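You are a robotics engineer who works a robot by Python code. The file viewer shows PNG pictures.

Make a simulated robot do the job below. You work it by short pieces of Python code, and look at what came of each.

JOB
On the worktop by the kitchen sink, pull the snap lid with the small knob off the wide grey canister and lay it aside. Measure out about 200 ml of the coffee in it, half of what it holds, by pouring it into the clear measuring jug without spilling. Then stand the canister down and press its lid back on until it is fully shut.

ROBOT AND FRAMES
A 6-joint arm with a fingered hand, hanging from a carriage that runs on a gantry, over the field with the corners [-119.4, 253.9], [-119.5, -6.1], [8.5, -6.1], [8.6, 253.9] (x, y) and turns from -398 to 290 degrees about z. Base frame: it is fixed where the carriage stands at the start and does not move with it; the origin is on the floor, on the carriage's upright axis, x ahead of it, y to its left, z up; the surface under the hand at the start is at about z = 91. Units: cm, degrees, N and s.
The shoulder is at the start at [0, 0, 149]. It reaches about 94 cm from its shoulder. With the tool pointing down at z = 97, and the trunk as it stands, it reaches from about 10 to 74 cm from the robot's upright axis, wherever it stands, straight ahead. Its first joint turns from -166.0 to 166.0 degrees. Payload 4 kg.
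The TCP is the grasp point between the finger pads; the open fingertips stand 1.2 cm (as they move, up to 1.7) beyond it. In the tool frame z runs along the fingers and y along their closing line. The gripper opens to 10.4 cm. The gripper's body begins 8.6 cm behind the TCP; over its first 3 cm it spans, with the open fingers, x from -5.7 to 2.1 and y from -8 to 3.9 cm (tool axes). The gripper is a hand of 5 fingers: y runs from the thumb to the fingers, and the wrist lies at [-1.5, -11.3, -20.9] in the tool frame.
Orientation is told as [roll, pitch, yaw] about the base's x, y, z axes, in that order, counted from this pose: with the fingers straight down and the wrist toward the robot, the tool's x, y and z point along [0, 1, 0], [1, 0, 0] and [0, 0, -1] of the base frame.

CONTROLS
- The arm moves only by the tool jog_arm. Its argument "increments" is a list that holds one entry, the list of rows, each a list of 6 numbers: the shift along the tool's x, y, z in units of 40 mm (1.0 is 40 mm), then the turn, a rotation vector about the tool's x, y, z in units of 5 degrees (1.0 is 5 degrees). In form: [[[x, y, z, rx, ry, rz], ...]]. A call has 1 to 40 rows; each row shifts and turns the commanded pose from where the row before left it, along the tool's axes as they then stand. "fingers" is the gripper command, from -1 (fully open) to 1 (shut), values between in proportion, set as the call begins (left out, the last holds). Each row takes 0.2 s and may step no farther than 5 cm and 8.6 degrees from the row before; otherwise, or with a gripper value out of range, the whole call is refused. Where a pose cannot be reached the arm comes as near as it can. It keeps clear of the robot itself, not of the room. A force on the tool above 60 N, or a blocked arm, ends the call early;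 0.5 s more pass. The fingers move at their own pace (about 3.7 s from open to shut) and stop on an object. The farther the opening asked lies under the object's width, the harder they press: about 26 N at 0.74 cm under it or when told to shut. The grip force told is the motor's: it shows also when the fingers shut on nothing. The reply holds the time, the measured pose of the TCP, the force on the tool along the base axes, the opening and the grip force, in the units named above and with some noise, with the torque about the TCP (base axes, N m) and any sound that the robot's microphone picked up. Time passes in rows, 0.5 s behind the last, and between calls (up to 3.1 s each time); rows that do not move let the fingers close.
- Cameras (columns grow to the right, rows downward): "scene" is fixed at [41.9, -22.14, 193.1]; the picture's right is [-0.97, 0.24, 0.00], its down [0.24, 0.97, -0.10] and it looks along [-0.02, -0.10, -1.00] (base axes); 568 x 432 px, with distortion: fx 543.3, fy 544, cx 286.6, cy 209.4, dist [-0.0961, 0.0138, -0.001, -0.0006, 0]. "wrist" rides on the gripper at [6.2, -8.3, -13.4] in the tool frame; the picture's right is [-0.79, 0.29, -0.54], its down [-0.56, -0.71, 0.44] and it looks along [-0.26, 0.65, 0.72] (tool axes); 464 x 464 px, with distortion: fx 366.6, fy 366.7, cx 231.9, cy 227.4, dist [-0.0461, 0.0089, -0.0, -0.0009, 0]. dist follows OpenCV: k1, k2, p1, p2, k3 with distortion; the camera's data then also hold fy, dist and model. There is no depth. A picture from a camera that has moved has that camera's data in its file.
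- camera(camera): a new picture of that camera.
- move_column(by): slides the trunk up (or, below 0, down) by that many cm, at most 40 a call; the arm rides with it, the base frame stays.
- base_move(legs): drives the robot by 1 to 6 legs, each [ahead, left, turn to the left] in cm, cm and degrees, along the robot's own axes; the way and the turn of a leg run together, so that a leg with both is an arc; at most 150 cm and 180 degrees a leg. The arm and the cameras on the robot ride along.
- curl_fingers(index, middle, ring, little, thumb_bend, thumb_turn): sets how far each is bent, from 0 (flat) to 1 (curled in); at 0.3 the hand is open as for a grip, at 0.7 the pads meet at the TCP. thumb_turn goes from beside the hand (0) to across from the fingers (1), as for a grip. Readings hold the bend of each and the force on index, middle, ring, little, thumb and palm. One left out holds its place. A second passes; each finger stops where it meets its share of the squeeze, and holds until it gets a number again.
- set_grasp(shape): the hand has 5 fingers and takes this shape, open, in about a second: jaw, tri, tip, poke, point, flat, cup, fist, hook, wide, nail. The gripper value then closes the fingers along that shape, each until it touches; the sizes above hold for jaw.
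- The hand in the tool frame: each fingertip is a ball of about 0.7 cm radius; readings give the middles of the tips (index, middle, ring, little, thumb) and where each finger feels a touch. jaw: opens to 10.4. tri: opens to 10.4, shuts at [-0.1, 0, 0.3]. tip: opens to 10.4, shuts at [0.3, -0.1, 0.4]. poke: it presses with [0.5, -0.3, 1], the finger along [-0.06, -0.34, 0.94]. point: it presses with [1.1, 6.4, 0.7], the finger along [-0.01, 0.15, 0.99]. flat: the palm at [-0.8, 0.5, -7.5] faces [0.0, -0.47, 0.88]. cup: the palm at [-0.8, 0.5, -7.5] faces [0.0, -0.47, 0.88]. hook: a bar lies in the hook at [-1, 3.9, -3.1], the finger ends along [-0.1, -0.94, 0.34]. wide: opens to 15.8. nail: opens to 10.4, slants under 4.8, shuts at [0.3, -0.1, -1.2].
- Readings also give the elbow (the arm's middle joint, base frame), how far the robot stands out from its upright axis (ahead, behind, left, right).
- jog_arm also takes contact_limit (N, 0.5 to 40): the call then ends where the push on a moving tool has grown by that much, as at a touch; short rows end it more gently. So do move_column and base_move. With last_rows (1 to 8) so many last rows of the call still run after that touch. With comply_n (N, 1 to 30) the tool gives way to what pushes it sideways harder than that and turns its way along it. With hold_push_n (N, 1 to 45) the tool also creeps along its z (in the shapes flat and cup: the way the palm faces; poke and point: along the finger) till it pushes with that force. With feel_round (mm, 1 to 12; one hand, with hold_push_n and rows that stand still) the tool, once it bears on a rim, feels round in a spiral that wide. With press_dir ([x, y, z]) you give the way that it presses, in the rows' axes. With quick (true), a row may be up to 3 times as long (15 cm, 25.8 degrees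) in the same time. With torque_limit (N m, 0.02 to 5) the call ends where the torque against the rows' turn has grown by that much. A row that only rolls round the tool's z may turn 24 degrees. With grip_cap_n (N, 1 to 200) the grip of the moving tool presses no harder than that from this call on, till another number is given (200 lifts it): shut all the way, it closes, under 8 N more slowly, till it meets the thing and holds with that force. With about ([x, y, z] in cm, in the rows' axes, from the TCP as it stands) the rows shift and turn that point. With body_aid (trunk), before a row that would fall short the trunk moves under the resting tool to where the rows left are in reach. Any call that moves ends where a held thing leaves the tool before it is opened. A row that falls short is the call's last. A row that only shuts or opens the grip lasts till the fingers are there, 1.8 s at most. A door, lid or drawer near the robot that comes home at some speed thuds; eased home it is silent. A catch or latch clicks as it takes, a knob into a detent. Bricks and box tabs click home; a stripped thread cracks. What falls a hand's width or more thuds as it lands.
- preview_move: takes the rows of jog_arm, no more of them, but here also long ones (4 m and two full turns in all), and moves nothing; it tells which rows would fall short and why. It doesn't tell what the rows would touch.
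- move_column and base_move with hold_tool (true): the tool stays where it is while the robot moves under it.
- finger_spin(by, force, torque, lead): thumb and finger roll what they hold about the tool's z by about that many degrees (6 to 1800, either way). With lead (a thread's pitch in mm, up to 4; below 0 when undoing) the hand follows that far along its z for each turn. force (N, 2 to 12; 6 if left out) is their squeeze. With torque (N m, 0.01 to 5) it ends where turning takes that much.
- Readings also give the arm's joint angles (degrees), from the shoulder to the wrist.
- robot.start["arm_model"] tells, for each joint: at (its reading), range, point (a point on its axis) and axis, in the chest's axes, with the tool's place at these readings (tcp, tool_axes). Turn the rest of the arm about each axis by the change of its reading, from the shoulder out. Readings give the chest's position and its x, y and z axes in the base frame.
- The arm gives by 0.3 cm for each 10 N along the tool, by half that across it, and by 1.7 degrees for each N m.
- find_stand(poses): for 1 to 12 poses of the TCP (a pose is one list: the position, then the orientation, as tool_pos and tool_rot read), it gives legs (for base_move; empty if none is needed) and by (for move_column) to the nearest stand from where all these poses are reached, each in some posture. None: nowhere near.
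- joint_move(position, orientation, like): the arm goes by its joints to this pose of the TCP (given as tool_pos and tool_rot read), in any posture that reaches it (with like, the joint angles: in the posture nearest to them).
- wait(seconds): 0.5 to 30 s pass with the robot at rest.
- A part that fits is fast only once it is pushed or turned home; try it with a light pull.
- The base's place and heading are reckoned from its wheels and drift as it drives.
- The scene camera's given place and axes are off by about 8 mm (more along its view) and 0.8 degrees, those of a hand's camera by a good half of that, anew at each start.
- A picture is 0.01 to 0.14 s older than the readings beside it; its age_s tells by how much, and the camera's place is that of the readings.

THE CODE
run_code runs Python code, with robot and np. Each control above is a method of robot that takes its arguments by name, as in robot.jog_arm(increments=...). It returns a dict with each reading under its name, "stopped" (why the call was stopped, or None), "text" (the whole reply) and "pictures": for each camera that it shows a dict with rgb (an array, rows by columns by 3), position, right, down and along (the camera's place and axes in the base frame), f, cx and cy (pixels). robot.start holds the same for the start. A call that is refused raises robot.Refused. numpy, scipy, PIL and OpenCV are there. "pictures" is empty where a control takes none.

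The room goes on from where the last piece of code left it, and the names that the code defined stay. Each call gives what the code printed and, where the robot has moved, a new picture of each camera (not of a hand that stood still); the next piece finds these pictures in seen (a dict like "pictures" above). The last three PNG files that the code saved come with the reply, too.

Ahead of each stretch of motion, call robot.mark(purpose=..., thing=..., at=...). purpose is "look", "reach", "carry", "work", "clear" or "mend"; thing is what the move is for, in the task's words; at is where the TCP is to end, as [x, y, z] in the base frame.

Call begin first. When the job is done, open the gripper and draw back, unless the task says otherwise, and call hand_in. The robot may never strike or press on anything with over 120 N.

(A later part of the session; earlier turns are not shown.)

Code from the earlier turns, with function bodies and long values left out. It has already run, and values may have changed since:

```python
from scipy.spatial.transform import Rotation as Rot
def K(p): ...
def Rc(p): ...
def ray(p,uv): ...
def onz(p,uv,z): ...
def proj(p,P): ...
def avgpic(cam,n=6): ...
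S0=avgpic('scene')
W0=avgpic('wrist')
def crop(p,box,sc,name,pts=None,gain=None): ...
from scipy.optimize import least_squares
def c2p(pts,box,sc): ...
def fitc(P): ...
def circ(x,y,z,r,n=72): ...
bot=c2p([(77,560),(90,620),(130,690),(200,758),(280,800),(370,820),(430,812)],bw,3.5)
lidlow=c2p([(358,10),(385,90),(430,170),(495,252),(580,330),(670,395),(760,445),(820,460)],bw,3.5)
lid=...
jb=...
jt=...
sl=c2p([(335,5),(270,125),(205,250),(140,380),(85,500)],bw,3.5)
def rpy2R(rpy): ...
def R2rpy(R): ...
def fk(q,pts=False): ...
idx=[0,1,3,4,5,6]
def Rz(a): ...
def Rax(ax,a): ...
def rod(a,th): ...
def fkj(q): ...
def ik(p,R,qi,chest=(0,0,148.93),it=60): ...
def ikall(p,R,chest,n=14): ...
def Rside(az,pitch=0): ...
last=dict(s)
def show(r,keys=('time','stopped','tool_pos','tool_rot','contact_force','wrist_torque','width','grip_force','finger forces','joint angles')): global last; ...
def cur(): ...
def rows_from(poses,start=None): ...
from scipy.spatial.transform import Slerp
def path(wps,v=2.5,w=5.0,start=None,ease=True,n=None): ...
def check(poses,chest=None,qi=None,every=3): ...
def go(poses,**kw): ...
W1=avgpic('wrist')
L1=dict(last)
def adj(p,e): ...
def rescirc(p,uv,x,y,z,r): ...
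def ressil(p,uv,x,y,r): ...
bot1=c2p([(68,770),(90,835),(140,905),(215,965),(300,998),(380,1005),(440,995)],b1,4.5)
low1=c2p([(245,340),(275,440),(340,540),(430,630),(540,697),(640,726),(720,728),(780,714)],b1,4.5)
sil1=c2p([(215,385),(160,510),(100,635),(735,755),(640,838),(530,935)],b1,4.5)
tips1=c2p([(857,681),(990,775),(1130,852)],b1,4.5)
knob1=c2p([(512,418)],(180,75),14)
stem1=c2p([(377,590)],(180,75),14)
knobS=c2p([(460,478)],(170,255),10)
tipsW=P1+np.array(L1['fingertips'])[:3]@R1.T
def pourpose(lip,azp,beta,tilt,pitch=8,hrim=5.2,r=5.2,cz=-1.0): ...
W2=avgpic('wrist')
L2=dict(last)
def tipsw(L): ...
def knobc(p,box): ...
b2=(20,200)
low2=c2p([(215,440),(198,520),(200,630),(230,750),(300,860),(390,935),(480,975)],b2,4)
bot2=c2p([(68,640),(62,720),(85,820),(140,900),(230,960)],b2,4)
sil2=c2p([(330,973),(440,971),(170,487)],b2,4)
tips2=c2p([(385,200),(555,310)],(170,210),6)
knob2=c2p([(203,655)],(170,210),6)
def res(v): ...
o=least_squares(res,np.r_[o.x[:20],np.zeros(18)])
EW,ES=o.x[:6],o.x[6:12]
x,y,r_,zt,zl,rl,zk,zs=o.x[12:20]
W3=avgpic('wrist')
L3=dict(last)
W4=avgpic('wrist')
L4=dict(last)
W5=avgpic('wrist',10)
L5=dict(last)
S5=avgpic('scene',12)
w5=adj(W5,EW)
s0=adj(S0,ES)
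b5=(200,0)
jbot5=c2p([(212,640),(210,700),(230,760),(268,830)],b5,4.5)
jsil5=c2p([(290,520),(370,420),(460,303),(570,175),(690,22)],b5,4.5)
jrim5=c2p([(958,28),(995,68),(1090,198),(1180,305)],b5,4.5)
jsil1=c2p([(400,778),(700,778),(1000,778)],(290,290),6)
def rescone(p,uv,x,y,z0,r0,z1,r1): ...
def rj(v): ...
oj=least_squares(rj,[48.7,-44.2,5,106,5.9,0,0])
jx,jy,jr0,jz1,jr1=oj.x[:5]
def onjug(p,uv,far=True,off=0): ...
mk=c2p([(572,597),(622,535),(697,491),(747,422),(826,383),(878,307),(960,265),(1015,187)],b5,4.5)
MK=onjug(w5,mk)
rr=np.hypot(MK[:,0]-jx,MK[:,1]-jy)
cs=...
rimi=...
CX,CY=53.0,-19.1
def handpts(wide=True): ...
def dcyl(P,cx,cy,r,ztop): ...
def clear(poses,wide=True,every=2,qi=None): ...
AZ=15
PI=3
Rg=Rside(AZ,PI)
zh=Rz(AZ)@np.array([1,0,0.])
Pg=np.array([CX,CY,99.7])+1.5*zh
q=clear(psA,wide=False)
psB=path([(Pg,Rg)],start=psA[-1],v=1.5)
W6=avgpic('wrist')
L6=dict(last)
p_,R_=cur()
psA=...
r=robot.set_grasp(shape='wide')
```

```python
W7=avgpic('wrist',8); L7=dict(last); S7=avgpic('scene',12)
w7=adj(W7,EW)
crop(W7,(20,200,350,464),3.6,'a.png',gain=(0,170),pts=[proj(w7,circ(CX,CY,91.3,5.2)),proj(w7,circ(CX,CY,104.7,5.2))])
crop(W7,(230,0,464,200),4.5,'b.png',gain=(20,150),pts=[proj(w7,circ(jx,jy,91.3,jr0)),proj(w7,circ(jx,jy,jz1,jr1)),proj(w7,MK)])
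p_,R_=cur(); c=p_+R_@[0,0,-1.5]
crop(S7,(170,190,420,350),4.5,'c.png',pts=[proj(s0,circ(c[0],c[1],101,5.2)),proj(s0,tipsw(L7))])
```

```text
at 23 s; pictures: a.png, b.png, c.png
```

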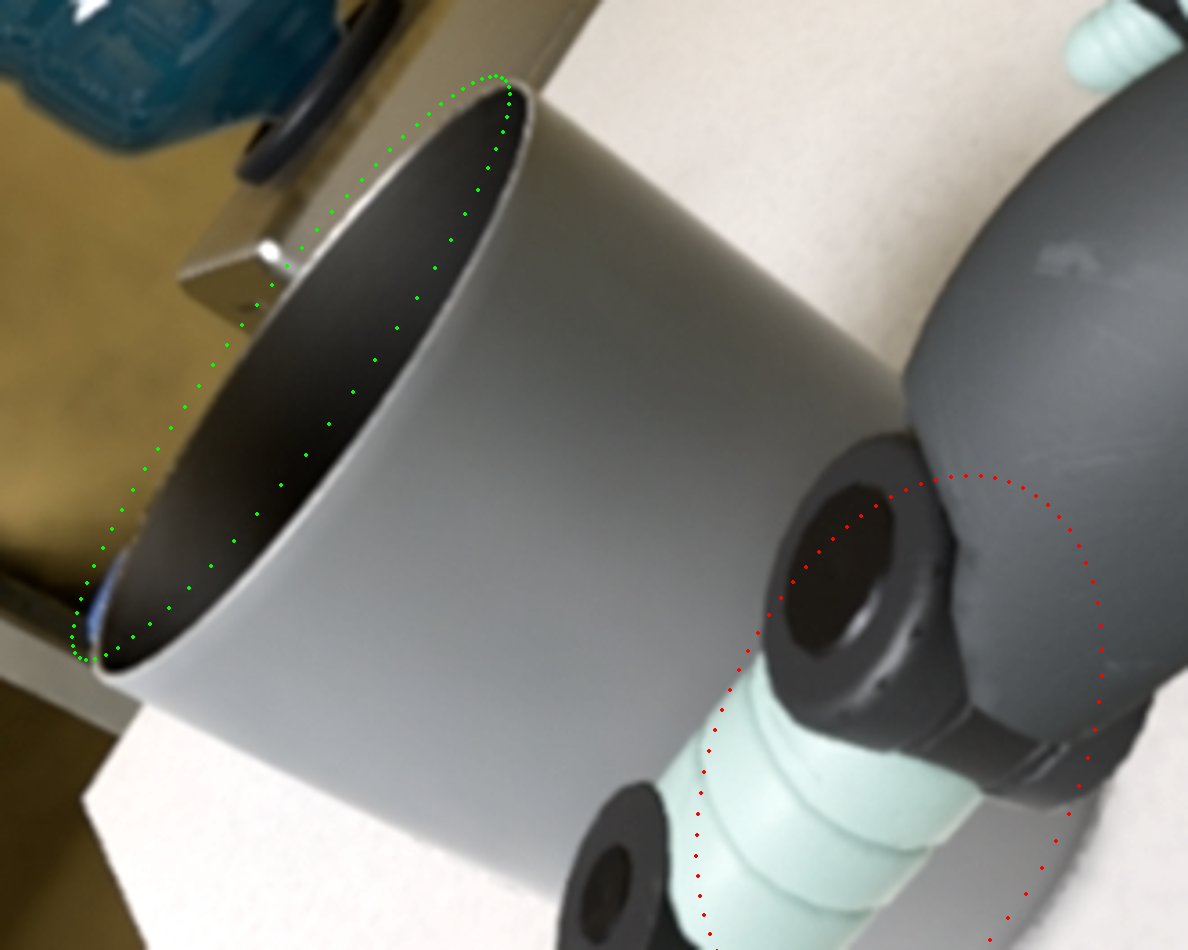

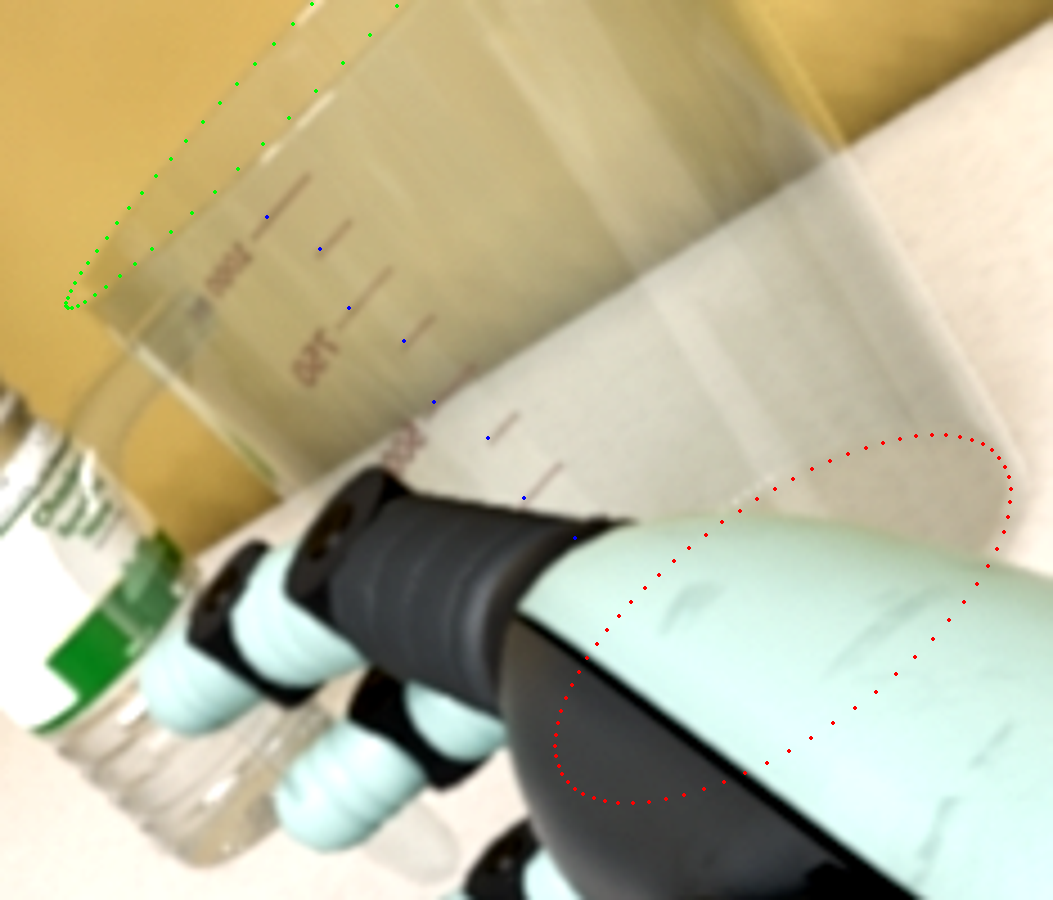

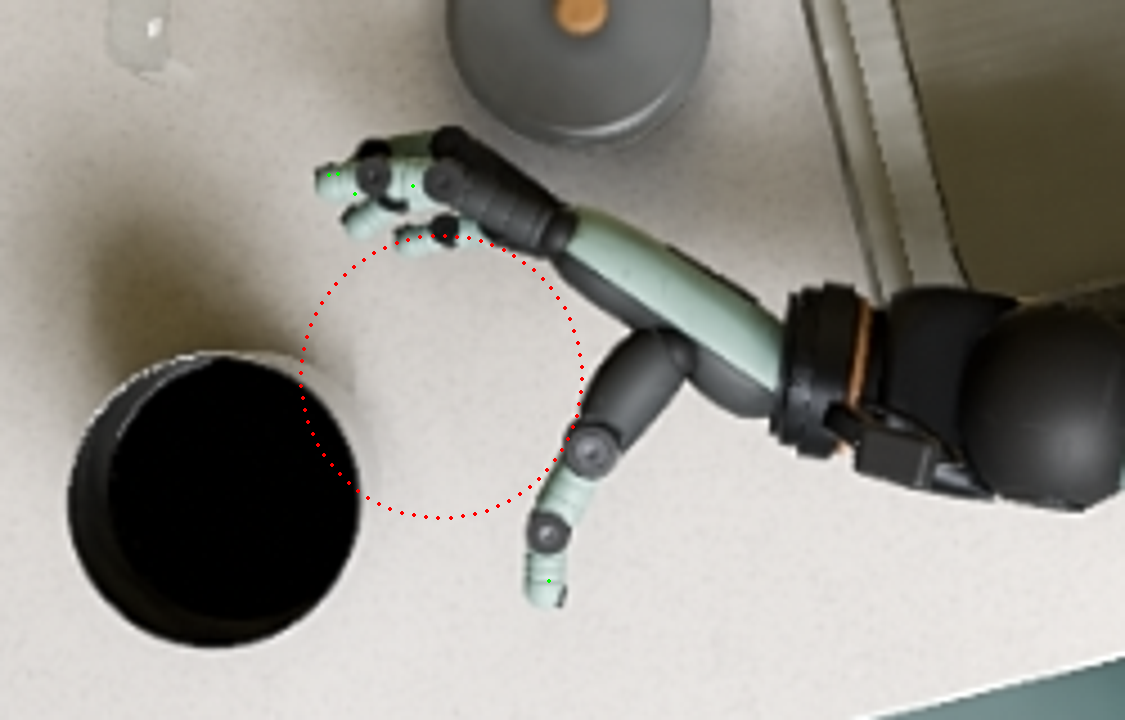

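```python
b7=(20,200)
rim7=c2p([(515,83),(450,125),(350,215),(270,312),(190,440),(120,570),(95,650),(110,675),(190,632),(290,525),(380,400),(460,280),(520,160),(532,105)],b7,3.6)
sil7=c2p([(620,155),(750,255),(870,347),(160,712),(300,778),(450,848),(540,890)],b7,3.6)
rim4=c2p([(252,500),(252,600),(272,700),(320,790),(390,865)],b2,4)
def res(v):
    ew,es=v[:6],v[6:12]; x,y,r,zt,zl,rl,zk,zs,zr,rr,dx,dy=v[12:24]
    e0,e1,e2,e7=v[24:].reshape(4,6)
    w0,w1,w2,w7,s0=adj(W0,ew+e0),adj(W1,ew+e1),adj(W2,ew+e2),adj(W7,ew+e7),adj(S0,es)
    return np.r_[ew[:3]/0.3,ew[3:]/0.35,es[:3]/np.array([.5,.5,.9]),es[3:]/0.5,(zt-91)/0.4,v[24:]/np.tile([.04,.04,.04,.08,.08,.08],4),dx/.05,dy/.05,
      rescirc(w0,bot,x,y,zt+0.15,r-0.05),rescirc(w1,bot1,x,y,zt+0.15,r-0.05),rescirc(w2,bot2,x,y,zt+0.15,r-0.05)/2,rescirc(w0,lidlow,x,y,zl,rl),rescirc(w1,low1,x,y,zl,rl),rescirc(w2,low2,x,y,zl,rl),
      ressil(w0,sl[:4],x,y,r),ressil(w1,sil1,x,y,r),ressil(w2,sil2,x,y,r),(proj(w1,tipsW)-tips1).ravel()/2,(proj(w2,tipsw(L2)[:2])-tips2).ravel()/2,
      (proj(w1,[x,y,zk])-knob1).ravel(),(proj(w2,[x,y,zk])-knob2).ravel(),(proj(w1,[x,y,zs])-stem1).ravel(),(proj(s0,[x,y,zk])-knobS).ravel()/0.3,rescirc(s0,lid,x,y,zl+0.8,rl+0.04)/0.5,
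      rescirc(w7,rim7,x+dx,y+dy,zr,rr),ressil(w7,sil7,x+dx,y+dy,r)]
o=least_squares(res,np.r_[o.x[:20],104.2,5.15,0,0,np.zeros(24)])
print(o.x[:6],o.x[6:12],o.x[12:24]); print(o.fun[-21:],np.abs(o.fun).max()); print(np.sqrt(np.diag(np.linalg.inv(o.jac.T@o.jac)))[:24])
EW,ES=o.x[:6],o.x[6:12]; x,y,r_,zt,zl,rl,zk,zs,zr,rr_,dx,dy=o.x[12:24]
s0=adj(S0,ES); w5=adj(W5,EW); w7=adj(W7,EW)
jsil7=c2p([(135,348),(200,412),(280,495),(765,10),(850,150),(940,310),(1020,455)],(230,0),4.5)
jrim7=c2p([(268,155),(325,100),(318,5)],(230,0),4.5)
mk7=c2p([(504,428),(419,332),(366,297),(336,238),(281,207)],(230,0),4.5)
def rj(v):
    jx,jy,r0,z1,r1=v[:5]; s_=adj(S5,ES+np.r_[v[5:7],0,0,0,0]); w1=adj(W1,EW)
    return np.r_[v[5:7]/0.25,rescirc(s_,jb,jx,jy,zt+.1,r0-0.08)/.5,rescirc(s_,jt,jx,jy,z1,r1)/.5,rescirc(w5,jbot5,jx,jy,zt+.1,r0)/2,rescone(w5,jsil5,jx,jy,zt,r0,z1,r1),rescone(w7,jsil7,jx,jy,zt,r0,z1,r1),rescone(w1,jsil1,jx,jy,zt,r0,z1,r1)/2,rescirc(w5,jrim5,jx,jy,z1-.1,r1)/2,rescirc(w7,jrim7,jx,jy,z1-.1,r1)/2]
oj=least_squares(rj,oj.x); print(oj.x,oj.fun)
jx,jy,jr0,jz1,jr1=oj.x[:5]
MK=onjug(w5,mk); print(MK); print(onjug(w7,mk7))
```

```text
[-0.12  0.28  0.22  0.06  0.07  0.02] [ 0.09 -0.23  0.97  0.12  0.58 -0.02] [ 53.08 -19.15   5.26  91.2  103.23   5.47 107.04 105.84 104.34   5.24  -0.04  -0.  ]
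[-0.13 -1.5   0.6   1.05 -0.59 -0.46  0.22  0.39  0.72  0.23 -1.07 -0.38 -0.06 -0.18  0.66  0.96  1.25  1.78  0.69 -0.44 -1.01] 1.787242697032051
[0.08 0.08 0.22 0.17 0.17 0.14 0.41 0.41 0.63 0.27 0.28 0.49 0.15 0.1  0.03 0.18 0.16 0.04 0.17 0.17 0.12 0.04 0.05 0.04]
[ 49.1  -44.48   5.02 105.64   5.9   -0.33  -0.07] [-1.31 -0.28 -1.74  0.3  -0.93 -0.11 -0.3  -0.68  0.16  2.33  1.61  0.59  0.38 -0.73  1.08  2.2   1.2  -0.66 -0.31 -0.94  0.83  0.66 -0.94 -0.55
 -1.22 -1.   -0.08 -0.23 -0.02 -0.48 -0.85 -0.4  -0.16  0.69 -0.16  0.59 -0.91 -0.49  0.61  0.32  0.64  0.22 -0.23 -1.09 -1.08 -0.97  0.63 -0.2
 -0.01 -0.29  0.73  0.87 -0.49]
[[ 53.33 -47.4   93.25]
 [ 53.56 -47.23  94.81]
 [ 53.47 -47.53  96.39]
 [ 53.74 -47.28  97.86]
 [ 53.59 -47.67  99.25]
 [ 53.88 -47.38 100.65]
 [ 53.74 -47.74 101.96]
 [ 54.02 -47.47 103.24]]
[[ 53.38 -47.65  96.33]
 [ 53.52 -47.76  99.21]
 [ 53.79 -47.52 100.59]
 [ 53.65 -47.87 101.91]
 [ 53.95 -47.56 103.22]]
at 23 s; pictures: none, as the robot has not moved
```

```python
CX,CY=53.05,-19.15
Rg=Rside(AZ,1.5); Pg=np.array([CX,CY,99.2])+1.05*zh
robot.mark(purpose='reach',thing='wide grey canister',at=Pg.round(1).tolist())
yh=Rg[:,1]
psB=path([(Pg-4*zh+0.3*yh+[0,0,0.5],Rside(AZ,3)),(Pg,Rg)],v=1.3)
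clear(psB)
r=go(psB,contact_limit=4)
```

```text
0 [ 46.2 -21.  101. ] [ 38.  -5.  70. -17.  19.  79.] e0.0 sv7.4 dq2 tab 3.3 can 5.8 jug 7.7 hdl 5.1 lid 2.6 knob 5.8
2 [ 48.1 -20.7 100.3] [ 35.  -2.  64. -14.  23.  81.] e0.0 sv7.2 dq3 tab 2.5 can 4.4 jug 7.8 hdl 4.4 lid 3.4 knob 7.3
4 [ 50.5 -20.2  99.7] [ 31.   2.  57. -10.  28.  83.] e0.0 sv6.9 dq4 tab 1.9 can 3.0 jug 8.5 hdl 4.2 lid 4.9 knob 9.2
6 [ 52.6 -19.5  99.3] [27.  6. 50. -5. 32. 86.] e0.0 sv6.7 dq3 tab 1.5 can 2.3 jug 9.4 hdl 4.9 lid 6.9 knob 11.2
8 [ 54.1 -18.9  99.2] [24.  9. 46. -2. 34. 88.] e0.0 sv6.3 dq2 tab 1.3 can 1.6 jug 10.2 hdl 5.6 lid 8.3 knob 12.7
time: 27.4
tool_pos: [54.08, -18.91, 99.3]
tool_rot: [88.7, -0.3, -74.8]
contact_force: [-0.8, -0.4, 0.0]
wrist_torque: [-0.02, 0.01, 0.02]
width: 15.76
grip_force: 0.1
shape: wide
bend: [0.12, 0.14, 0.1, 0.0, 0.0, 0.96]
finger forces: [0.1, 0.1, 0.0, 0.0, 0.2, 0.0]
fingertips: [[1.42, 8.47, -1.71], [-1.06, 8.66, -1.59], [-3.39, 8.59, -1.92], [-6.01, 7.86, -4.0], [-0.02, -8.54, -1.53]]
joint angles: [24.0, 8.7, 0.0, 46.1, -2.7, 34.2, 87.4]
elbow: [8.77, -3.9, 120.15]
joints allow a turn about the tool's z of: [90.0, -10.0]
trunk travel left (down, up): [-59.6, 0.2]
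robot x, y, heading: [0.37, -0.26, 0.5]
stands out: [55.8, 9.4, 9.4, 29.2]
chest position: [0.0, -0.01, 156.6]
chest axes: [[1.0, 0.0, 0.0001], [0.0, 1.0, 0.0], [-0.0001, 0.0, 1.0]]
at 27 s; pictures: scene, wrist
```

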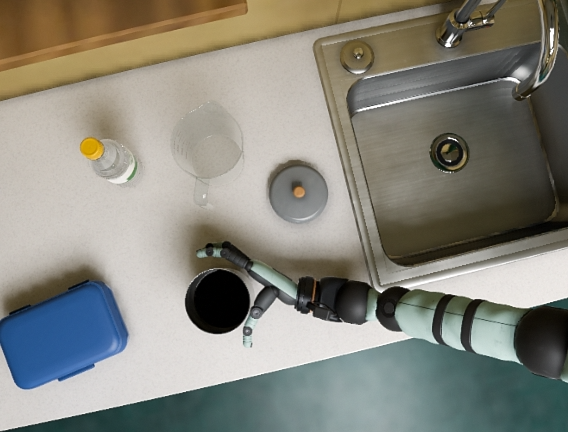

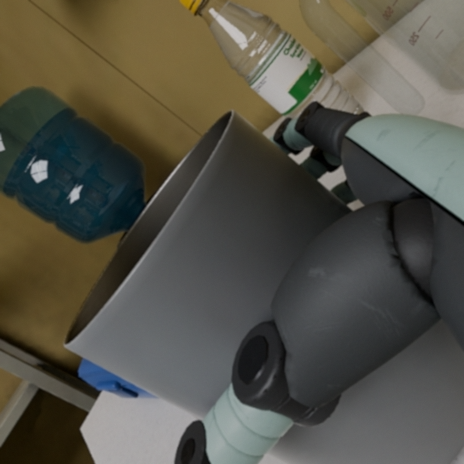

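```python
W8=avgpic('wrist',8); L8=dict(last); S8=avgpic('scene',8)
r=robot.jog_arm(increments=[[[0]*6]*5],fingers=1); show(r)
W9=avgpic('wrist',8); L9=dict(last); S9=avgpic('scene',8)
crop(S8,(170,225,330,360),6,'a.png'); crop(S9,(170,225,330,360),6,'b.png')
```

```text
time: 30.9
tool_pos: [54.17, -18.72, 99.25]
tool_rot: [88.5, -0.4, -74.7]
contact_force: [-0.6, 1.9, -0.2]
mean force: [-0.42, -0.09, 0.22]
wrist_torque: [-0.16, -0.08, -0.03]
width: 8.99
grip_force: 26.2
shape: wide
bend: [0.33, 0.34, 0.33, 0.29, 0.36, 0.97]
finger forces: [32.6, 21.1, 8.6, 2.0, 66.2, 0.0]
fingertips: [[1.09, 5.69, 0.16], [-0.99, 5.51, 0.42], [-3.04, 5.48, 0.17], [-5.49, 5.71, -1.9], [0.04, -5.98, 0.06]]
touch: [[1.08, 4.76, -2.82], [-0.99, 5.0, 0.27], [-3.12, 5.21, -0.47], [-5.41, 4.78, -2.84], [0.39, -4.77, -3.0]]
joint angles: [24.0, 8.7, 0.0, 45.9, -2.7, 34.5, 87.3]
elbow: [8.77, -3.9, 120.15]
joints allow a turn about the tool's z of: [90.0, -10.0]
trunk travel left (down, up): [-59.6, 0.2]
robot x, y, heading: [0.37, -0.26, 0.5]
stands out: [56.9, 9.4, 9.4, 27.0]
chest position: [0.0, 0.0, 156.6]
chest axes: [[1.0, 0.0, 0.0], [0.0, 1.0, 0.0002], [0.0, -0.0002, 1.0]]
at 31 s; pictures: scene, wrist, a.png, b.png
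```

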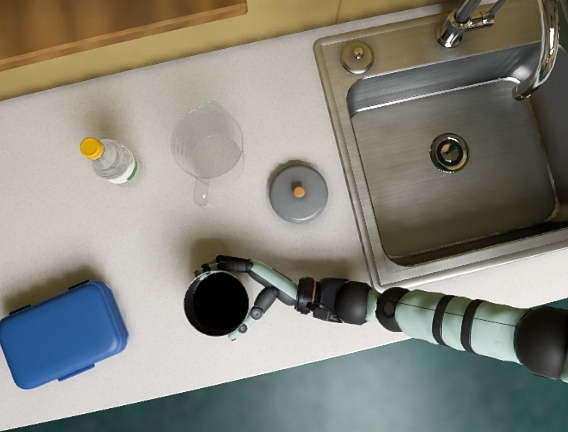

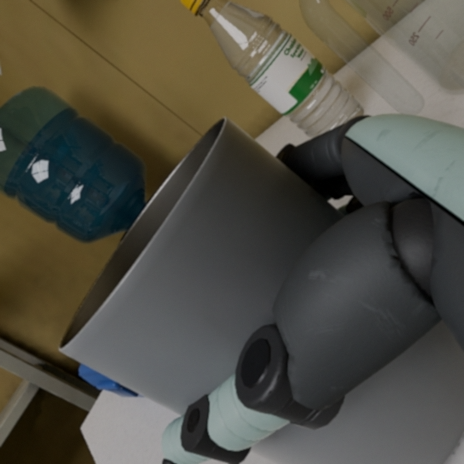

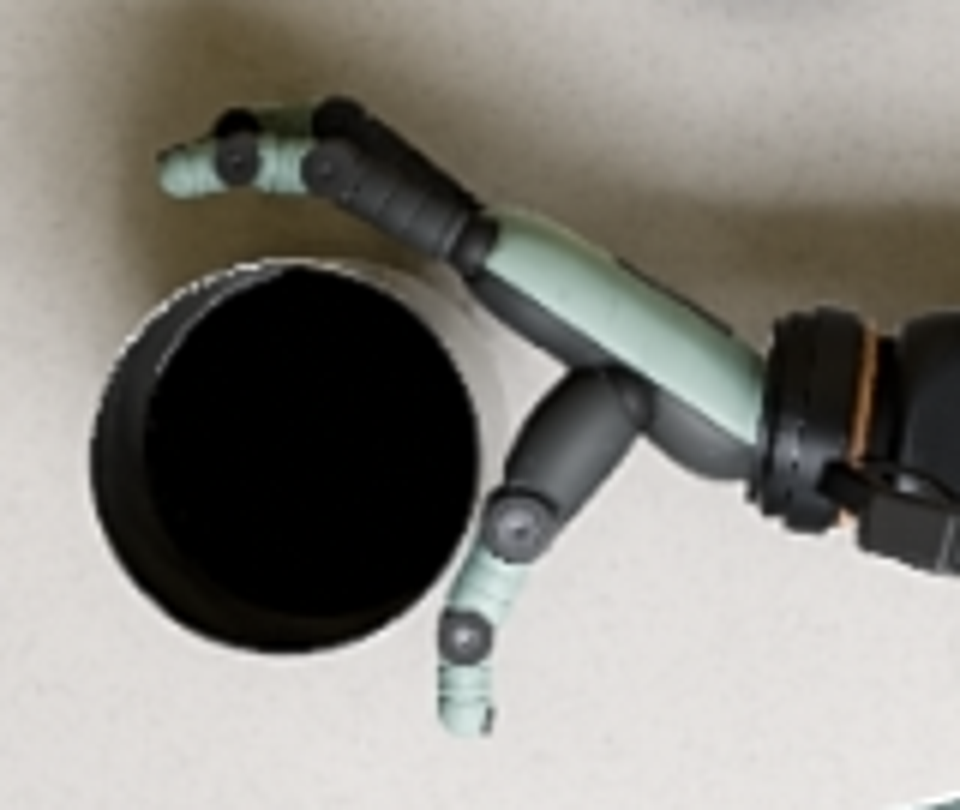

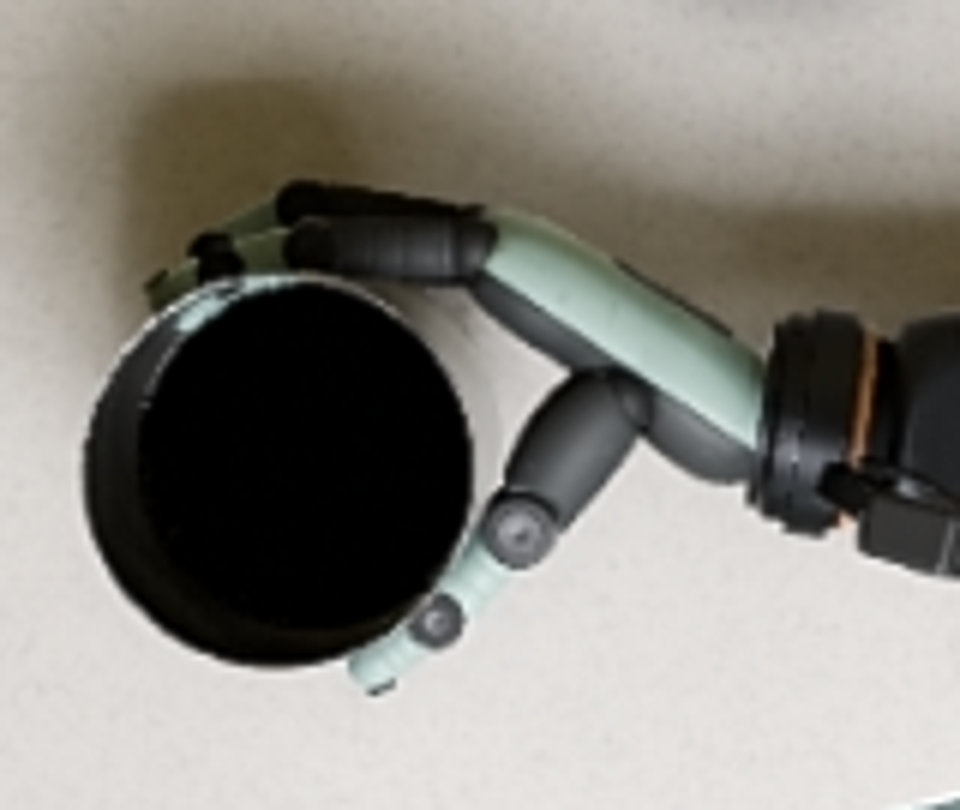

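```python
from scipy.ndimage import map_coordinates, gaussian_filter
def camtool(p,L):
    q=adj(p,EW); P,R=np.array(L['tool_pos']),rpy2R(L['tool_rot']); q['position']=R.T@(q['position']-P)
    for k in ('right','down','along'): q[k]=R.T@q[k]
    return q
cts=[camtool(a,b) for a,b in [(W1,L1),(W2,L2),(W3,L3),(W4,L4),(W5,L5),(W6,L6),(W7,L7),(W8,L8),(W9,L9)]]
print(np.array([c['position'] for c in cts]))
WT=dict(cts[0])
for k in ('position','right','down','along'): WT[k]=np.mean([c[k] for c in cts],0)
WT=adj(WT,np.zeros(6))
def tool_from_cam(p):
    q=adj(p,EW); R=Rc(q)@Rc(WT).T; return q['position']-R@WT['position'],R
for a,b in [(W7,L7),(W8,L8),(W9,L9)]:
    P,R=tool_from_cam(a); print(P,R2rpy(R),b['tool_pos'],b['tool_rot'])
def vol(th,r=5.08,h=12.75):
    u=np.linspace(-r,r,2001); H=np.clip(h-(r-u)*np.tan(np.radians(th)),0,None); return np.trapezoid(2*np.sqrt(np.clip(r*r-u*u,0,None))*H,u)
print([(t,round(vol(t))) for t in range(54,78,2)])
w9=adj(W9,EW)
crop(W9,(40,90,380,464),3,'a.png',gain=(0,170),pts=[proj(w9,circ(53.2,-18.8,91.2,5.26)),proj(w9,circ(53.2,-18.8,104.34,5.24))])
crop(W8,(40,90,380,464),3,'b.png',gain=(0,170),pts=[proj(adj(W8,EW),circ(CX,CY,91.2,5.26)),proj(adj(W8,EW),circ(CX,CY,104.34,5.24))])
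```

```text
[[  6.06  -8.43 -12.9 ]
 [  6.18  -8.49 -13.05]
 [  6.11  -8.57 -13.09]
 [  6.09  -8.51 -13.14]
 [  5.99  -8.47 -13.12]
 [  5.99  -8.45 -13.13]
 [  5.94  -8.48 -13.1 ]
 [  5.96  -8.44 -12.91]
 [  6.09  -8.48 -13.25]]
[ 45.62 -21.02 101.09] [ 83.06   0.15 -75.13] [45.66, -21.04, 101.21] [83.1, 0.1, -75.2]
[ 54.25 -18.88  99.19] [ 88.64  -0.26 -74.72] [54.08, -18.91, 99.3] [88.7, -0.3, -74.8]
[ 54.01 -18.77  99.33] [ 88.63  -0.37 -74.73] [54.17, -18.72, 99.25] [88.5, -0.4, -74.7]
[(54, 469), (56, 430), (58, 393), (60, 357), (62, 321), (64, 287), (66, 255), (68, 224), (70, 194), (72, 166), (74, 139), (76, 114)]
at 31 s; pictures: a.png, b.png
```

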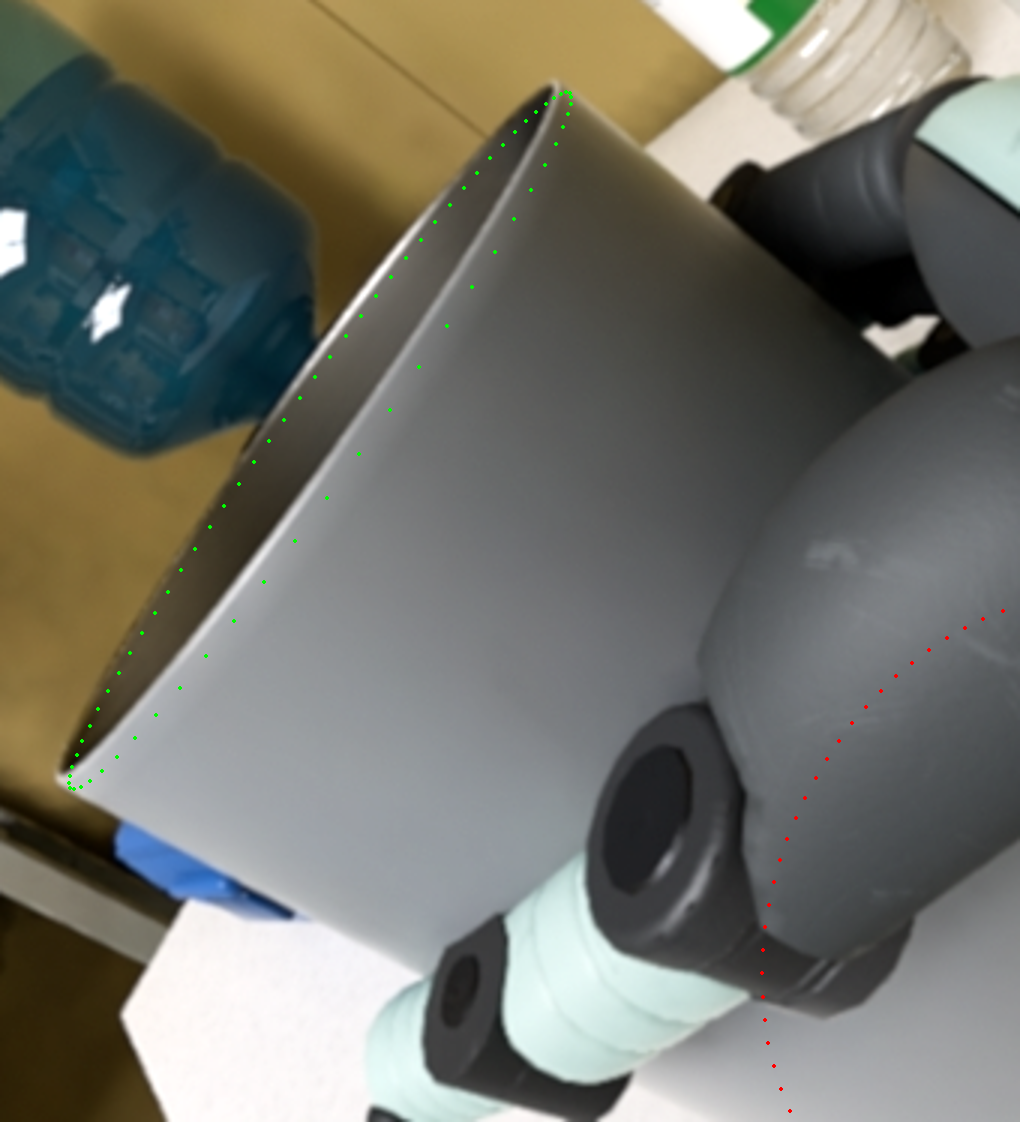

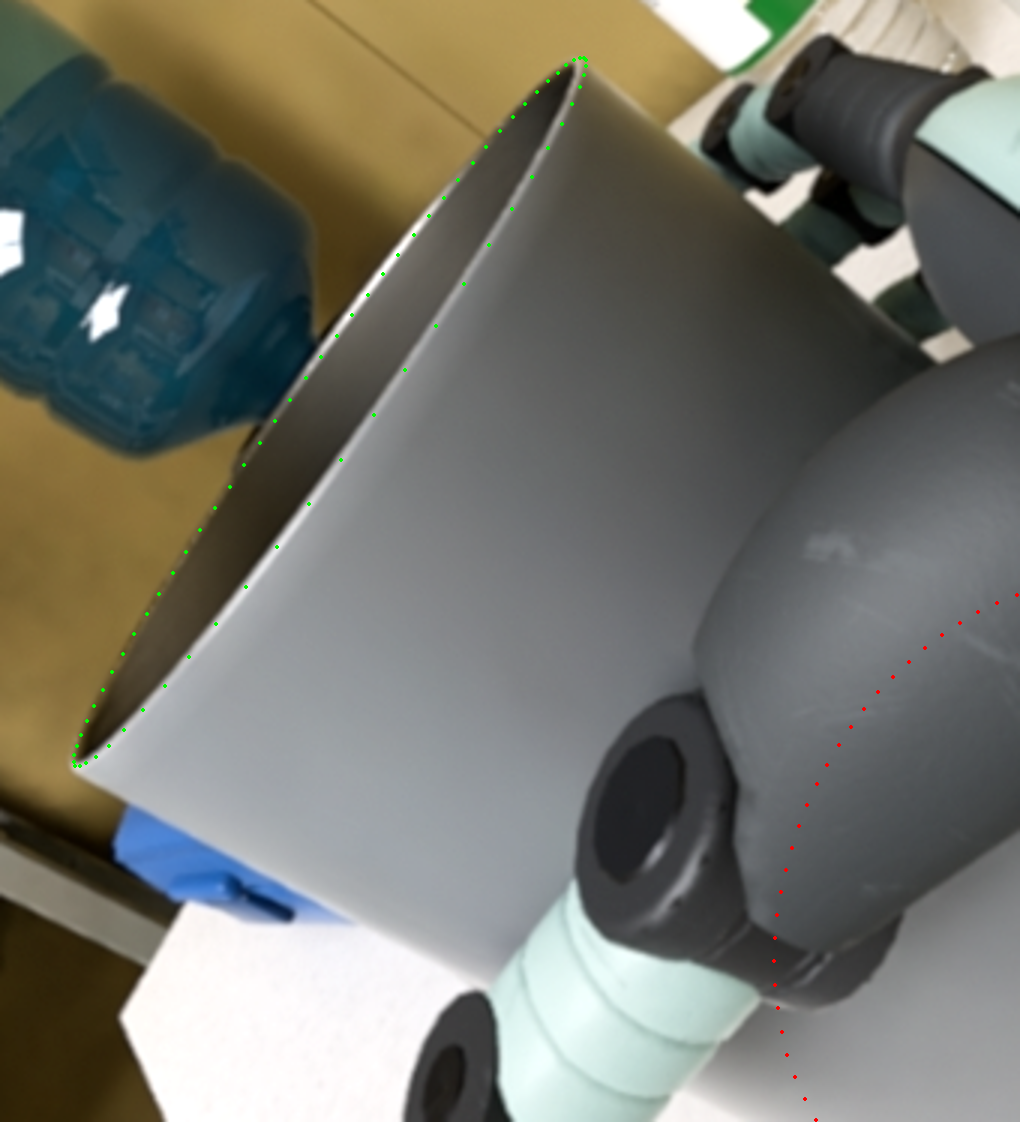

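```python
robot.mark(purpose='carry',thing='wide grey canister',at=[40.5,-50.0,110.5])
p_,R_=cur()
r=go(path([(p_+[-0.3,-0.1,1.5],R_),(p_+[-1.5,-0.6,4],R_)],v=1.0))
W10=avgpic('wrist',8); L10=dict(last); S10=avgpic('scene',8)
def frame(ay,az): return Rot.from_rotvec(np.radians([0,ay,az])).as_matrix()
def canmodel(v,n=360):
    # rim centre v[:3] in the tool frame, axis tilt v[3:5]
    F=frame(v[3],v[4]); a=np.linspace(0,2*np.pi,n,endpoint=False)
    return v[:3]+5.24*(np.outer(np.cos(a),F[:,1])+np.outer(np.sin(a),F[:,2])),F
P9,R9=np.array([54.1,-18.78,99.28]),rpy2R([88.6,-0.37,-74.73])
up=R9.T@[0,0,1]; vc=np.r_[R9.T@(np.array([53.2,-18.8,104.55])-P9),-np.degrees(up[2]),np.degrees(up[1])]; print(vc)
crop(W10,(40,90,380,464),3,'a.png',gain=(0,170),pts=[proj(WT,canmodel(vc,72)[0])])
```

```text
time: 32.6
tool_pos: [52.69, -19.39, 103.13]
tool_rot: [88.6, -0.1, -74.7]
contact_force: [0.3, -0.4, -6.4]
wrist_torque: [-0.02, -0.06, -0.01]
width: 9.86
grip_force: 26.1
shape: wide
bend: [0.33, 0.33, 0.32, 0.29, 0.36, 0.97]
finger forces: [32.4, 19.6, 9.3, 4.5, 66.6, 0.0]
fingertips: [[1.07, 5.74, 0.15], [-1.03, 5.52, 0.41], [-3.12, 5.56, 0.01], [-5.51, 5.59, -1.86], [0.04, -5.98, 0.06]]
touch: [[1.08, 4.87, -2.78], [-1.03, 5.05, 0.31], [-3.09, 5.34, -0.44], [-5.44, 4.84, -2.76], [0.18, -4.83, -2.89]]
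joint angles: [26.7, 1.6, 0.0, 63.7, -5.4, 23.6, 86.8]
elbow: [4.56, -2.11, 119.11]
joints allow a turn about the tool's z of: [80.0, -20.0]
trunk travel left (down, up): [-59.6, 0.2]
robot x, y, heading: [0.37, -0.26, 0.5]
stands out: [55.4, 9.5, 9.5, 27.7]
chest position: [-0.02, 0.0, 156.6]
chest axes: [[1.0, 0.0, -0.0004], [0.0, 1.0, 0.0002], [0.0004, -0.0002, 1.0]]
[ 5.25 -0.18 -1.    1.4   0.37]
at 33 s; pictures: scene, wrist, a.png
```

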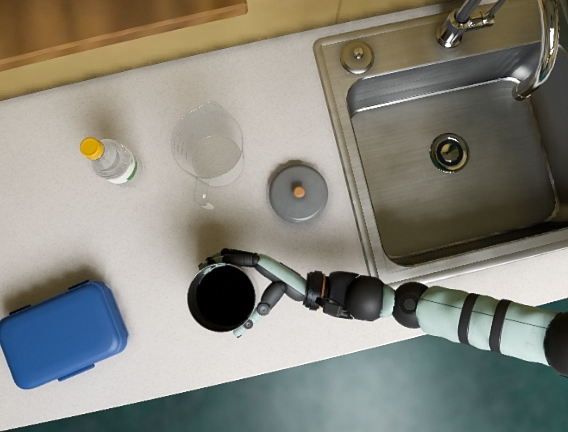

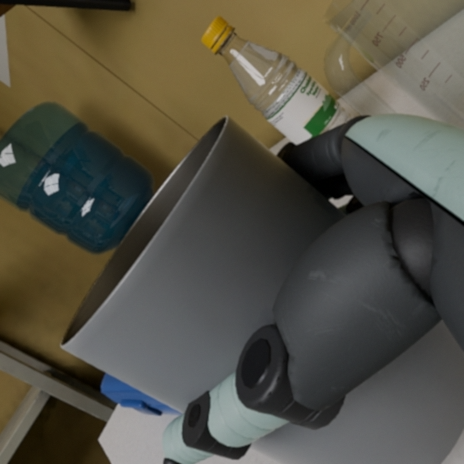

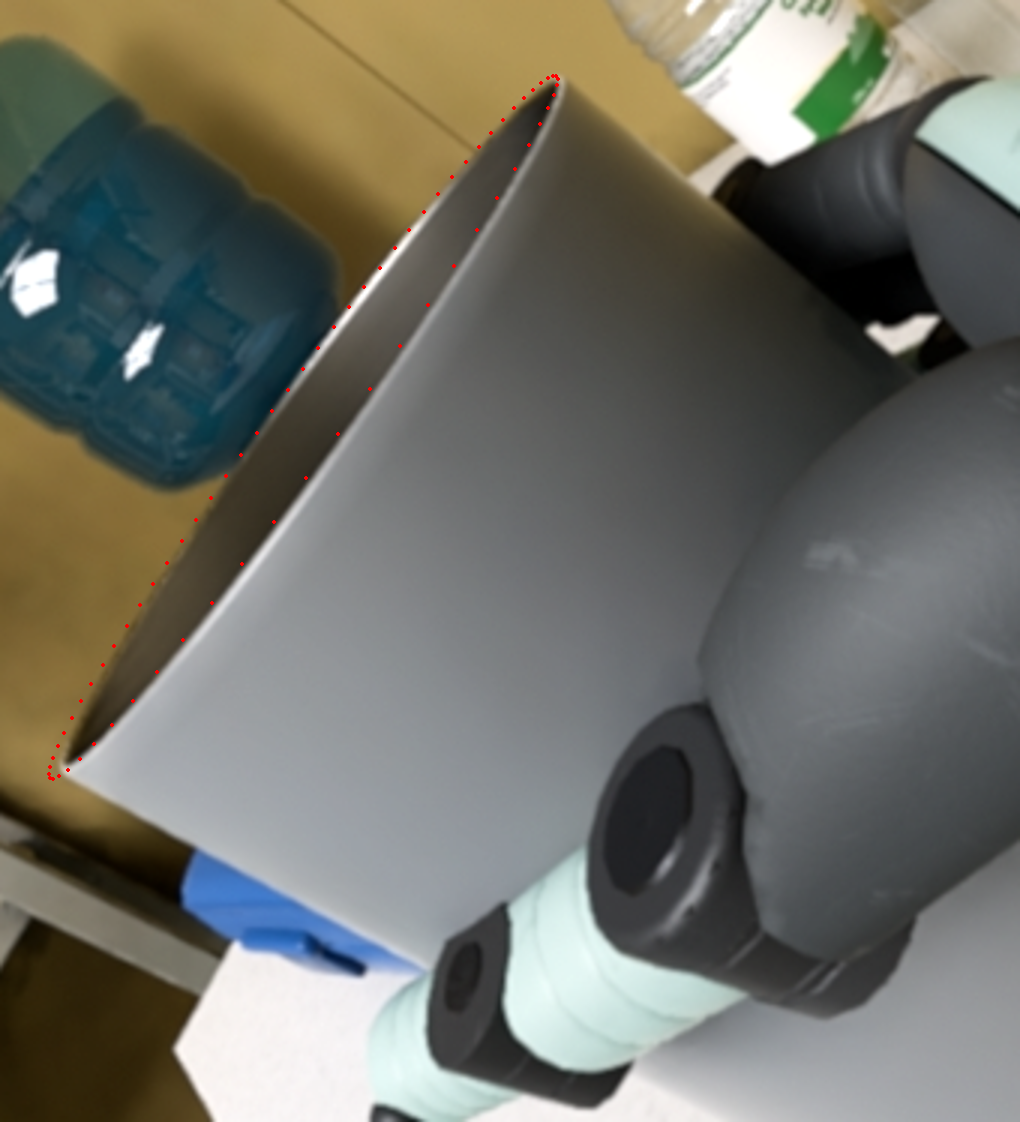

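```python
def fitcan(rim,sil,v0):
    def f(v):
        C,F=canmodel(v,1440); c=proj(WT,C); out=[]
        for a in rim:
            i=np.argmin(((c-a)**2).sum(1)); t=c[(i+1)%1440]-c[i-1]; t/=np.linalg.norm(t); d=a-c[i]; out.append(t[0]*d[1]-t[1]*d[0])
        for d in ray(WT,sil):
            n=np.cross(d,F[:,0]); n/=np.linalg.norm(n); out.append((abs(n@(v[:3]-WT['position']))-5.26)/14*366)
        return np.array(out)
    o=least_squares(f,v0,diff_step=None,x_scale=[.1,.1,.1,1,1]); print('rms',o.fun.std()); return o.x
b9=(40,90)
rim10=c2p([(560,79),(480,152),(410,232),(360,298),(280,408),(200,530),(120,658),(64,768),(130,712),(200,632),(275,535),(380,388),(470,250),(535,145)],b9,3)
sil10=c2p([(610,118),(680,178),(120,803),(185,843),(300,905),(400,960)],b9,3)
vc=fitcan(rim10,sil10,vc); print(vc)
rim8=c2p([(580,59),(490,143),(410,235),(345,322),(280,412),(200,535),(130,652),(76,765),(140,708),(210,627),(285,530),(380,400),(470,270),(545,145)],b9,3)
sil8=c2p([(620,90),(690,152),(115,790),(200,838),(300,890),(460,970)],b9,3)
v8=fitcan(rim8,sil8,vc); print('standing check',v8)
def canpose(lip,azp,tilt,beta=60,v=None):
    v=vc if v is None else v
    F=frame(v[3],v[4]); dt=F@np.array([0,-np.sin(np.radians(beta)),np.cos(np.radians(beta))])
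    lt=v[:3]+5.24*dt; d=Rz(azp)@np.array([1,0,0.])
    R=Rax(np.cross([0,0,1],d),tilt)@Rside(azp-beta,0)@F.T
    return np.array(lip)-R@lt,R
def canstate(p,R,v=None):
    v=vc if v is None else v
    C,F=canmodel(v); Cw=p+C@R.T; a=R@F[:,0]
    return np.degrees(np.arccos(a[2])),np.degrees(np.arctan2(a[1],a[0])),Cw[np.argmin(Cw[:,2])]
def djug(P):
    rr=np.hypot(P[:,0]-jx,P[:,1]-jy); a=rr-(jr0+(jr1-jr0)*(np.minimum(P[:,2],jz1)-91.2)/(jz1-91.2)); b=P[:,2]-jz1
    return np.where((a>0)&(b>0),np.hypot(a,b),np.maximum(a,b))
SP=onz(s0,c2p([(450,85)],(155,90),8),105.6)[0]; HD=onz(s0,c2p([(365,925),(375,800)],(155,90),8),103); print(SP,HD)
def clear2(poses,every=2,qi=None):
    H=handpts(False); q=np.array(last['joint angles']) if qi is None else qi; ch=np.array(last['chest position'])
    C,F=canmodel(vc,48); Cs=np.concatenate([C-F[:,0]*t for t in np.linspace(0,13.15,50)])
    for i,(p,R) in enumerate(poses):
        qn,e,sv=ik(p,R,q,ch); dq=np.abs(qn-q).max(); q=qn
        if i%every==0 or i==len(poses)-1 or e>0.1:
            P=p+H[:,:3]@R.T; Cw=p+Cs@R.T; t,az,lp=canstate(p,R)
            print(i,p.round(1),q[idx].round(0),'e%.1f sv%.0f dq%.0f tilt %.1f'%(e,sv,dq,t),lp.round(1),'| low %.1f jug %.1f hdl %.1f spout %.1f| hand jug %.1f hdl %.1f'%(Cw[:,2].min(),djug(Cw).min(),dcyl(Cw,52.3,-36.5,2.4,105.5).min(),dcyl(Cw,SP[0]+.9,SP[1]+1.4,1.6,105.8).min(),(djug(P)-H[:,3]).min(),(dcyl(P,52.3,-36.5,2.4,105.5)-H[:,3]).min()))
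    return q
AZP=30; dP=Rz(AZP)@np.array([1,0,0.])
def lipat(t):
    z=np.interp(t,[30,45,52,58,65,72],[110,109.7,109.3,108.8,108.4,108.2]); b=np.interp(t,[30,45,52,58,72],[6,3.6,2.7,2.4,2.4])
    return np.array([jx,jy,z])-b*dP
def upright(c,zb,azp,tilt=0): return canpose(np.array([c[0],c[1],zb+13.15])+5.24*(Rz(azp)@np.array([1,0,0.])),azp,tilt)
wps=[upright((43.5,-25.5),98.0,63),upright((37,-36),98.7,47,3),canpose([41.2,-46.0,110.7],35,22),canpose(lipat(45),AZP,45),canpose(lipat(52),AZP,52)]
psC=path(wps,v=2.0,w=3.6); print(len(psC))
qC=clear2(psC)
psD=[canpose(lipat(t),AZP,t) for t in np.arange(54,75,2)]
clear2(psD,qi=qC)
```

```text
rms 0.5678515814031417
[ 5.16 -0.06 -0.92  1.08  0.19]
rms 0.5599829248014457
standing check [ 5.12 -0.01 -1.27  1.06  0.12]
[ 46.56 -51.11 105.6 ] [[ 52.4  -35.01 103.  ]
 [ 51.62 -37.5  103.  ]]
36
0 [ 52.  -19.7 103.4] [27.  1. 65. -5. 23. 87.] e0.0 sv8 dq2 tilt 0.3 [ 56.5 -19.8 108.5] | low 95.4 jug 13.6 hdl 9.0 spout 23.2| hand jug 10.9 hdl 6.4
2 [ 50.4 -20.7 104. ] [28. -2. 69. -3. 22. 88.] e0.0 sv8 dq2 tilt 0.3 [ 54.8 -20.8 109.2] | low 96.0 jug 12.6 hdl 8.4 spout 22.2| hand jug 10.0 hdl 6.1
4 [ 48.5 -21.9 104.8] [29. -5. 74. -2. 20. 88.] e0.0 sv8 dq2 tilt 0.2 [ 52.9 -22.2 109.9] | low 96.8 jug 11.4 hdl 7.6 spout 20.9| hand jug 9.0 hdl 5.8
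6 [ 46.4 -23.6 105.5] [31. -7. 77. -1. 19. 89.] e0.0 sv8 dq2 tilt 0.1 [ 50.8 -23.9 110.6] | low 97.5 jug 10.1 hdl 6.9 spout 19.4| hand jug 8.1 hdl 5.2
8 [ 44.3 -25.6 106. ] [34. -9. 80.  0. 18. 89.] e0.0 sv7 dq1 tilt 0.0 [ 46.5 -21.2 111.2] | low 98.0 jug 8.6 hdl 6.4 spout 17.7| hand jug 6.8 hdl 5.5
10 [ 42.1 -28.1 106.3] [ 37. -10.  82.   2.  17.  89.] e0.0 sv7 dq2 tilt 0.8 [ 44.5 -23.8 111.4] | low 98.3 jug 7.1 hdl 6.3 spout 15.7| hand jug 5.6 hdl 6.9
12 [ 39.9 -31.1 106.6] [ 41. -10.  82.   2.  17.  88.] e0.0 sv7 dq2 tilt 1.6 [ 42.5 -26.8 111.6] | low 98.5 jug 5.7 hdl 6.7 spout 13.6| hand jug 5.1 hdl 9.3
14 [ 38.1 -34.5 106.8] [44. -9. 82.  3. 17. 88.] e0.0 sv8 dq1 tilt 2.5 [ 41.  -30.2 111.8] | low 98.6 jug 4.4 hdl 7.5 spout 11.5| hand jug 5.5 hdl 11.7
16 [ 37.3 -38.2 107. ] [47. -6. 80.  5. 16. 85.] e0.0 sv8 dq2 tilt 5.3 [ 40.7 -34.  111.7] | low 98.6 jug 3.0 hdl 8.2 spout 9.2| hand jug 6.1 hdl 10.5
18 [ 36.8 -43.1 107.2] [51. -1. 75.  4. 16. 80.] e0.0 sv9 dq3 tilt 10.6 [ 40.8 -38.9 111.4] | low 98.5 jug 2.2 hdl 9.9 spout 6.5| hand jug 5.6 hdl 10.2
20 [ 36.5 -47.7 107.4] [54.  4. 70.  4. 17. 75.] e0.0 sv10 dq3 tilt 15.8 [ 40.9 -43.5 111.1] | low 98.4 jug 2.8 hdl 12.0 spout 5.3| hand jug 3.8 hdl 11.5
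22 [ 36.3 -50.2 107.7] [54.  7. 66.  8. 18. 71.] e0.0 sv9 dq2 tilt 20.9 [ 41.1 -45.9 110.8] | low 98.5 jug 3.6 hdl 13.3 spout 5.1| hand jug 3.5 hdl 12.7
24 [ 36.7 -50.4 108. ] [52.  7. 67. 11. 18. 66.] e0.0 sv9 dq3 tilt 26.9 [ 41.8 -46.  110.4] | low 98.7 jug 3.3 hdl 12.7 spout 4.8| hand jug 3.2 hdl 12.6
26 [ 37.7 -50.4 108.5] [49.  8. 67. 15. 17. 60.] e0.0 sv9 dq3 tilt 32.8 [ 43.1 -46.1 110.2] | low 99.1 jug 2.6 hdl 11.7 spout 3.9| hand jug 2.3 hdl 12.0
28 [ 38.9 -50.5 109. ] [47.  9. 66. 18. 17. 56.] e0.0 sv9 dq2 tilt 38.2 [ 44.6 -46.2 110. ] | low 99.7 jug 1.8 hdl 10.8 spout 2.9| hand jug 1.3 hdl 11.3
30 [ 39.9 -50.5 109.4] [45. 10. 66. 21. 17. 51.] e0.0 sv9 dq2 tilt 43.1 [ 45.7 -46.2 109.8] | low 100.2 jug 1.4 hdl 10.0 spout 2.3| hand jug 0.5 hdl 10.8
32 [ 40.5 -50.4 109.7] [44. 11. 66. 23. 17. 47.] e0.0 sv9 dq2 tilt 47.3 [ 46.3 -46.2 109.6] | low 100.6 jug 1.1 hdl 9.5 spout 1.9| hand jug 0.2 hdl 10.6
34 [ 40.9 -50.1 109.9] [43. 11. 66. 23. 17. 44.] e0.0 sv9 dq2 tilt 50.7 [ 46.6 -45.9 109.4] | low 101.0 jug 1.0 hdl 9.1 spout 1.8| hand jug -0.0 hdl 10.3
35 [ 41. -50. 110.] [43. 11. 67. 23. 17. 42.] e0.0 sv9 dq1 tilt 52.0 [ 46.8 -45.8 109.3] | low 101.2 jug 0.9 hdl 8.9 spout 1.7| hand jug -0.1 hdl 10.2
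0 [ 41.1 -50.  110.1] [43. 11. 67. 23. 17. 40.] e0.0 sv9 dq2 tilt 54.0 [ 46.9 -45.8 109.1] | low 101.4 jug 0.9 hdl 8.7 spout 1.7| hand jug -0.1 hdl 10.2
2 [ 41.4 -49.8 110.2] [42. 11. 67. 23. 17. 36.] e0.0 sv9 dq2 tilt 58.0 [ 47.  -45.7 108.8] | low 101.8 jug 0.8 hdl 8.4 spout 1.6| hand jug -0.1 hdl 10.3
4 [ 41.5 -49.8 110.5] [42. 11. 68. 23. 16. 32.] e0.0 sv9 dq2 tilt 62.0 [ 47.  -45.7 108.6] | low 102.4 jug 1.0 hdl 8.3 spout 1.6| hand jug 0.1 hdl 10.4
6 [ 41.6 -49.7 110.7] [42. 10. 69. 22. 16. 27.] e0.0 sv9 dq2 tilt 66.0 [ 47.  -45.7 108.4] | low 103.0 jug 1.1 hdl 8.2 spout 1.7| hand jug 0.3 hdl 10.6
8 [ 41.7 -49.6 111.1] [42. 10. 70. 22. 15. 23.] e0.0 sv10 dq2 tilt 70.0 [ 47.  -45.7 108.3] | low 103.8 jug 1.3 hdl 8.1 spout 1.9| hand jug 0.5 hdl 10.8
10 [ 41.9 -49.5 111.5] [42. 10. 71. 22. 15. 19.] e0.0 sv10 dq2 tilt 74.0 [ 47.  -45.7 108.2] | low 104.6 jug 1.5 hdl 8.1 spout 2.0| hand jug 0.7 hdl 10.9
at 33 s; pictures: none, as the robot has not moved
```

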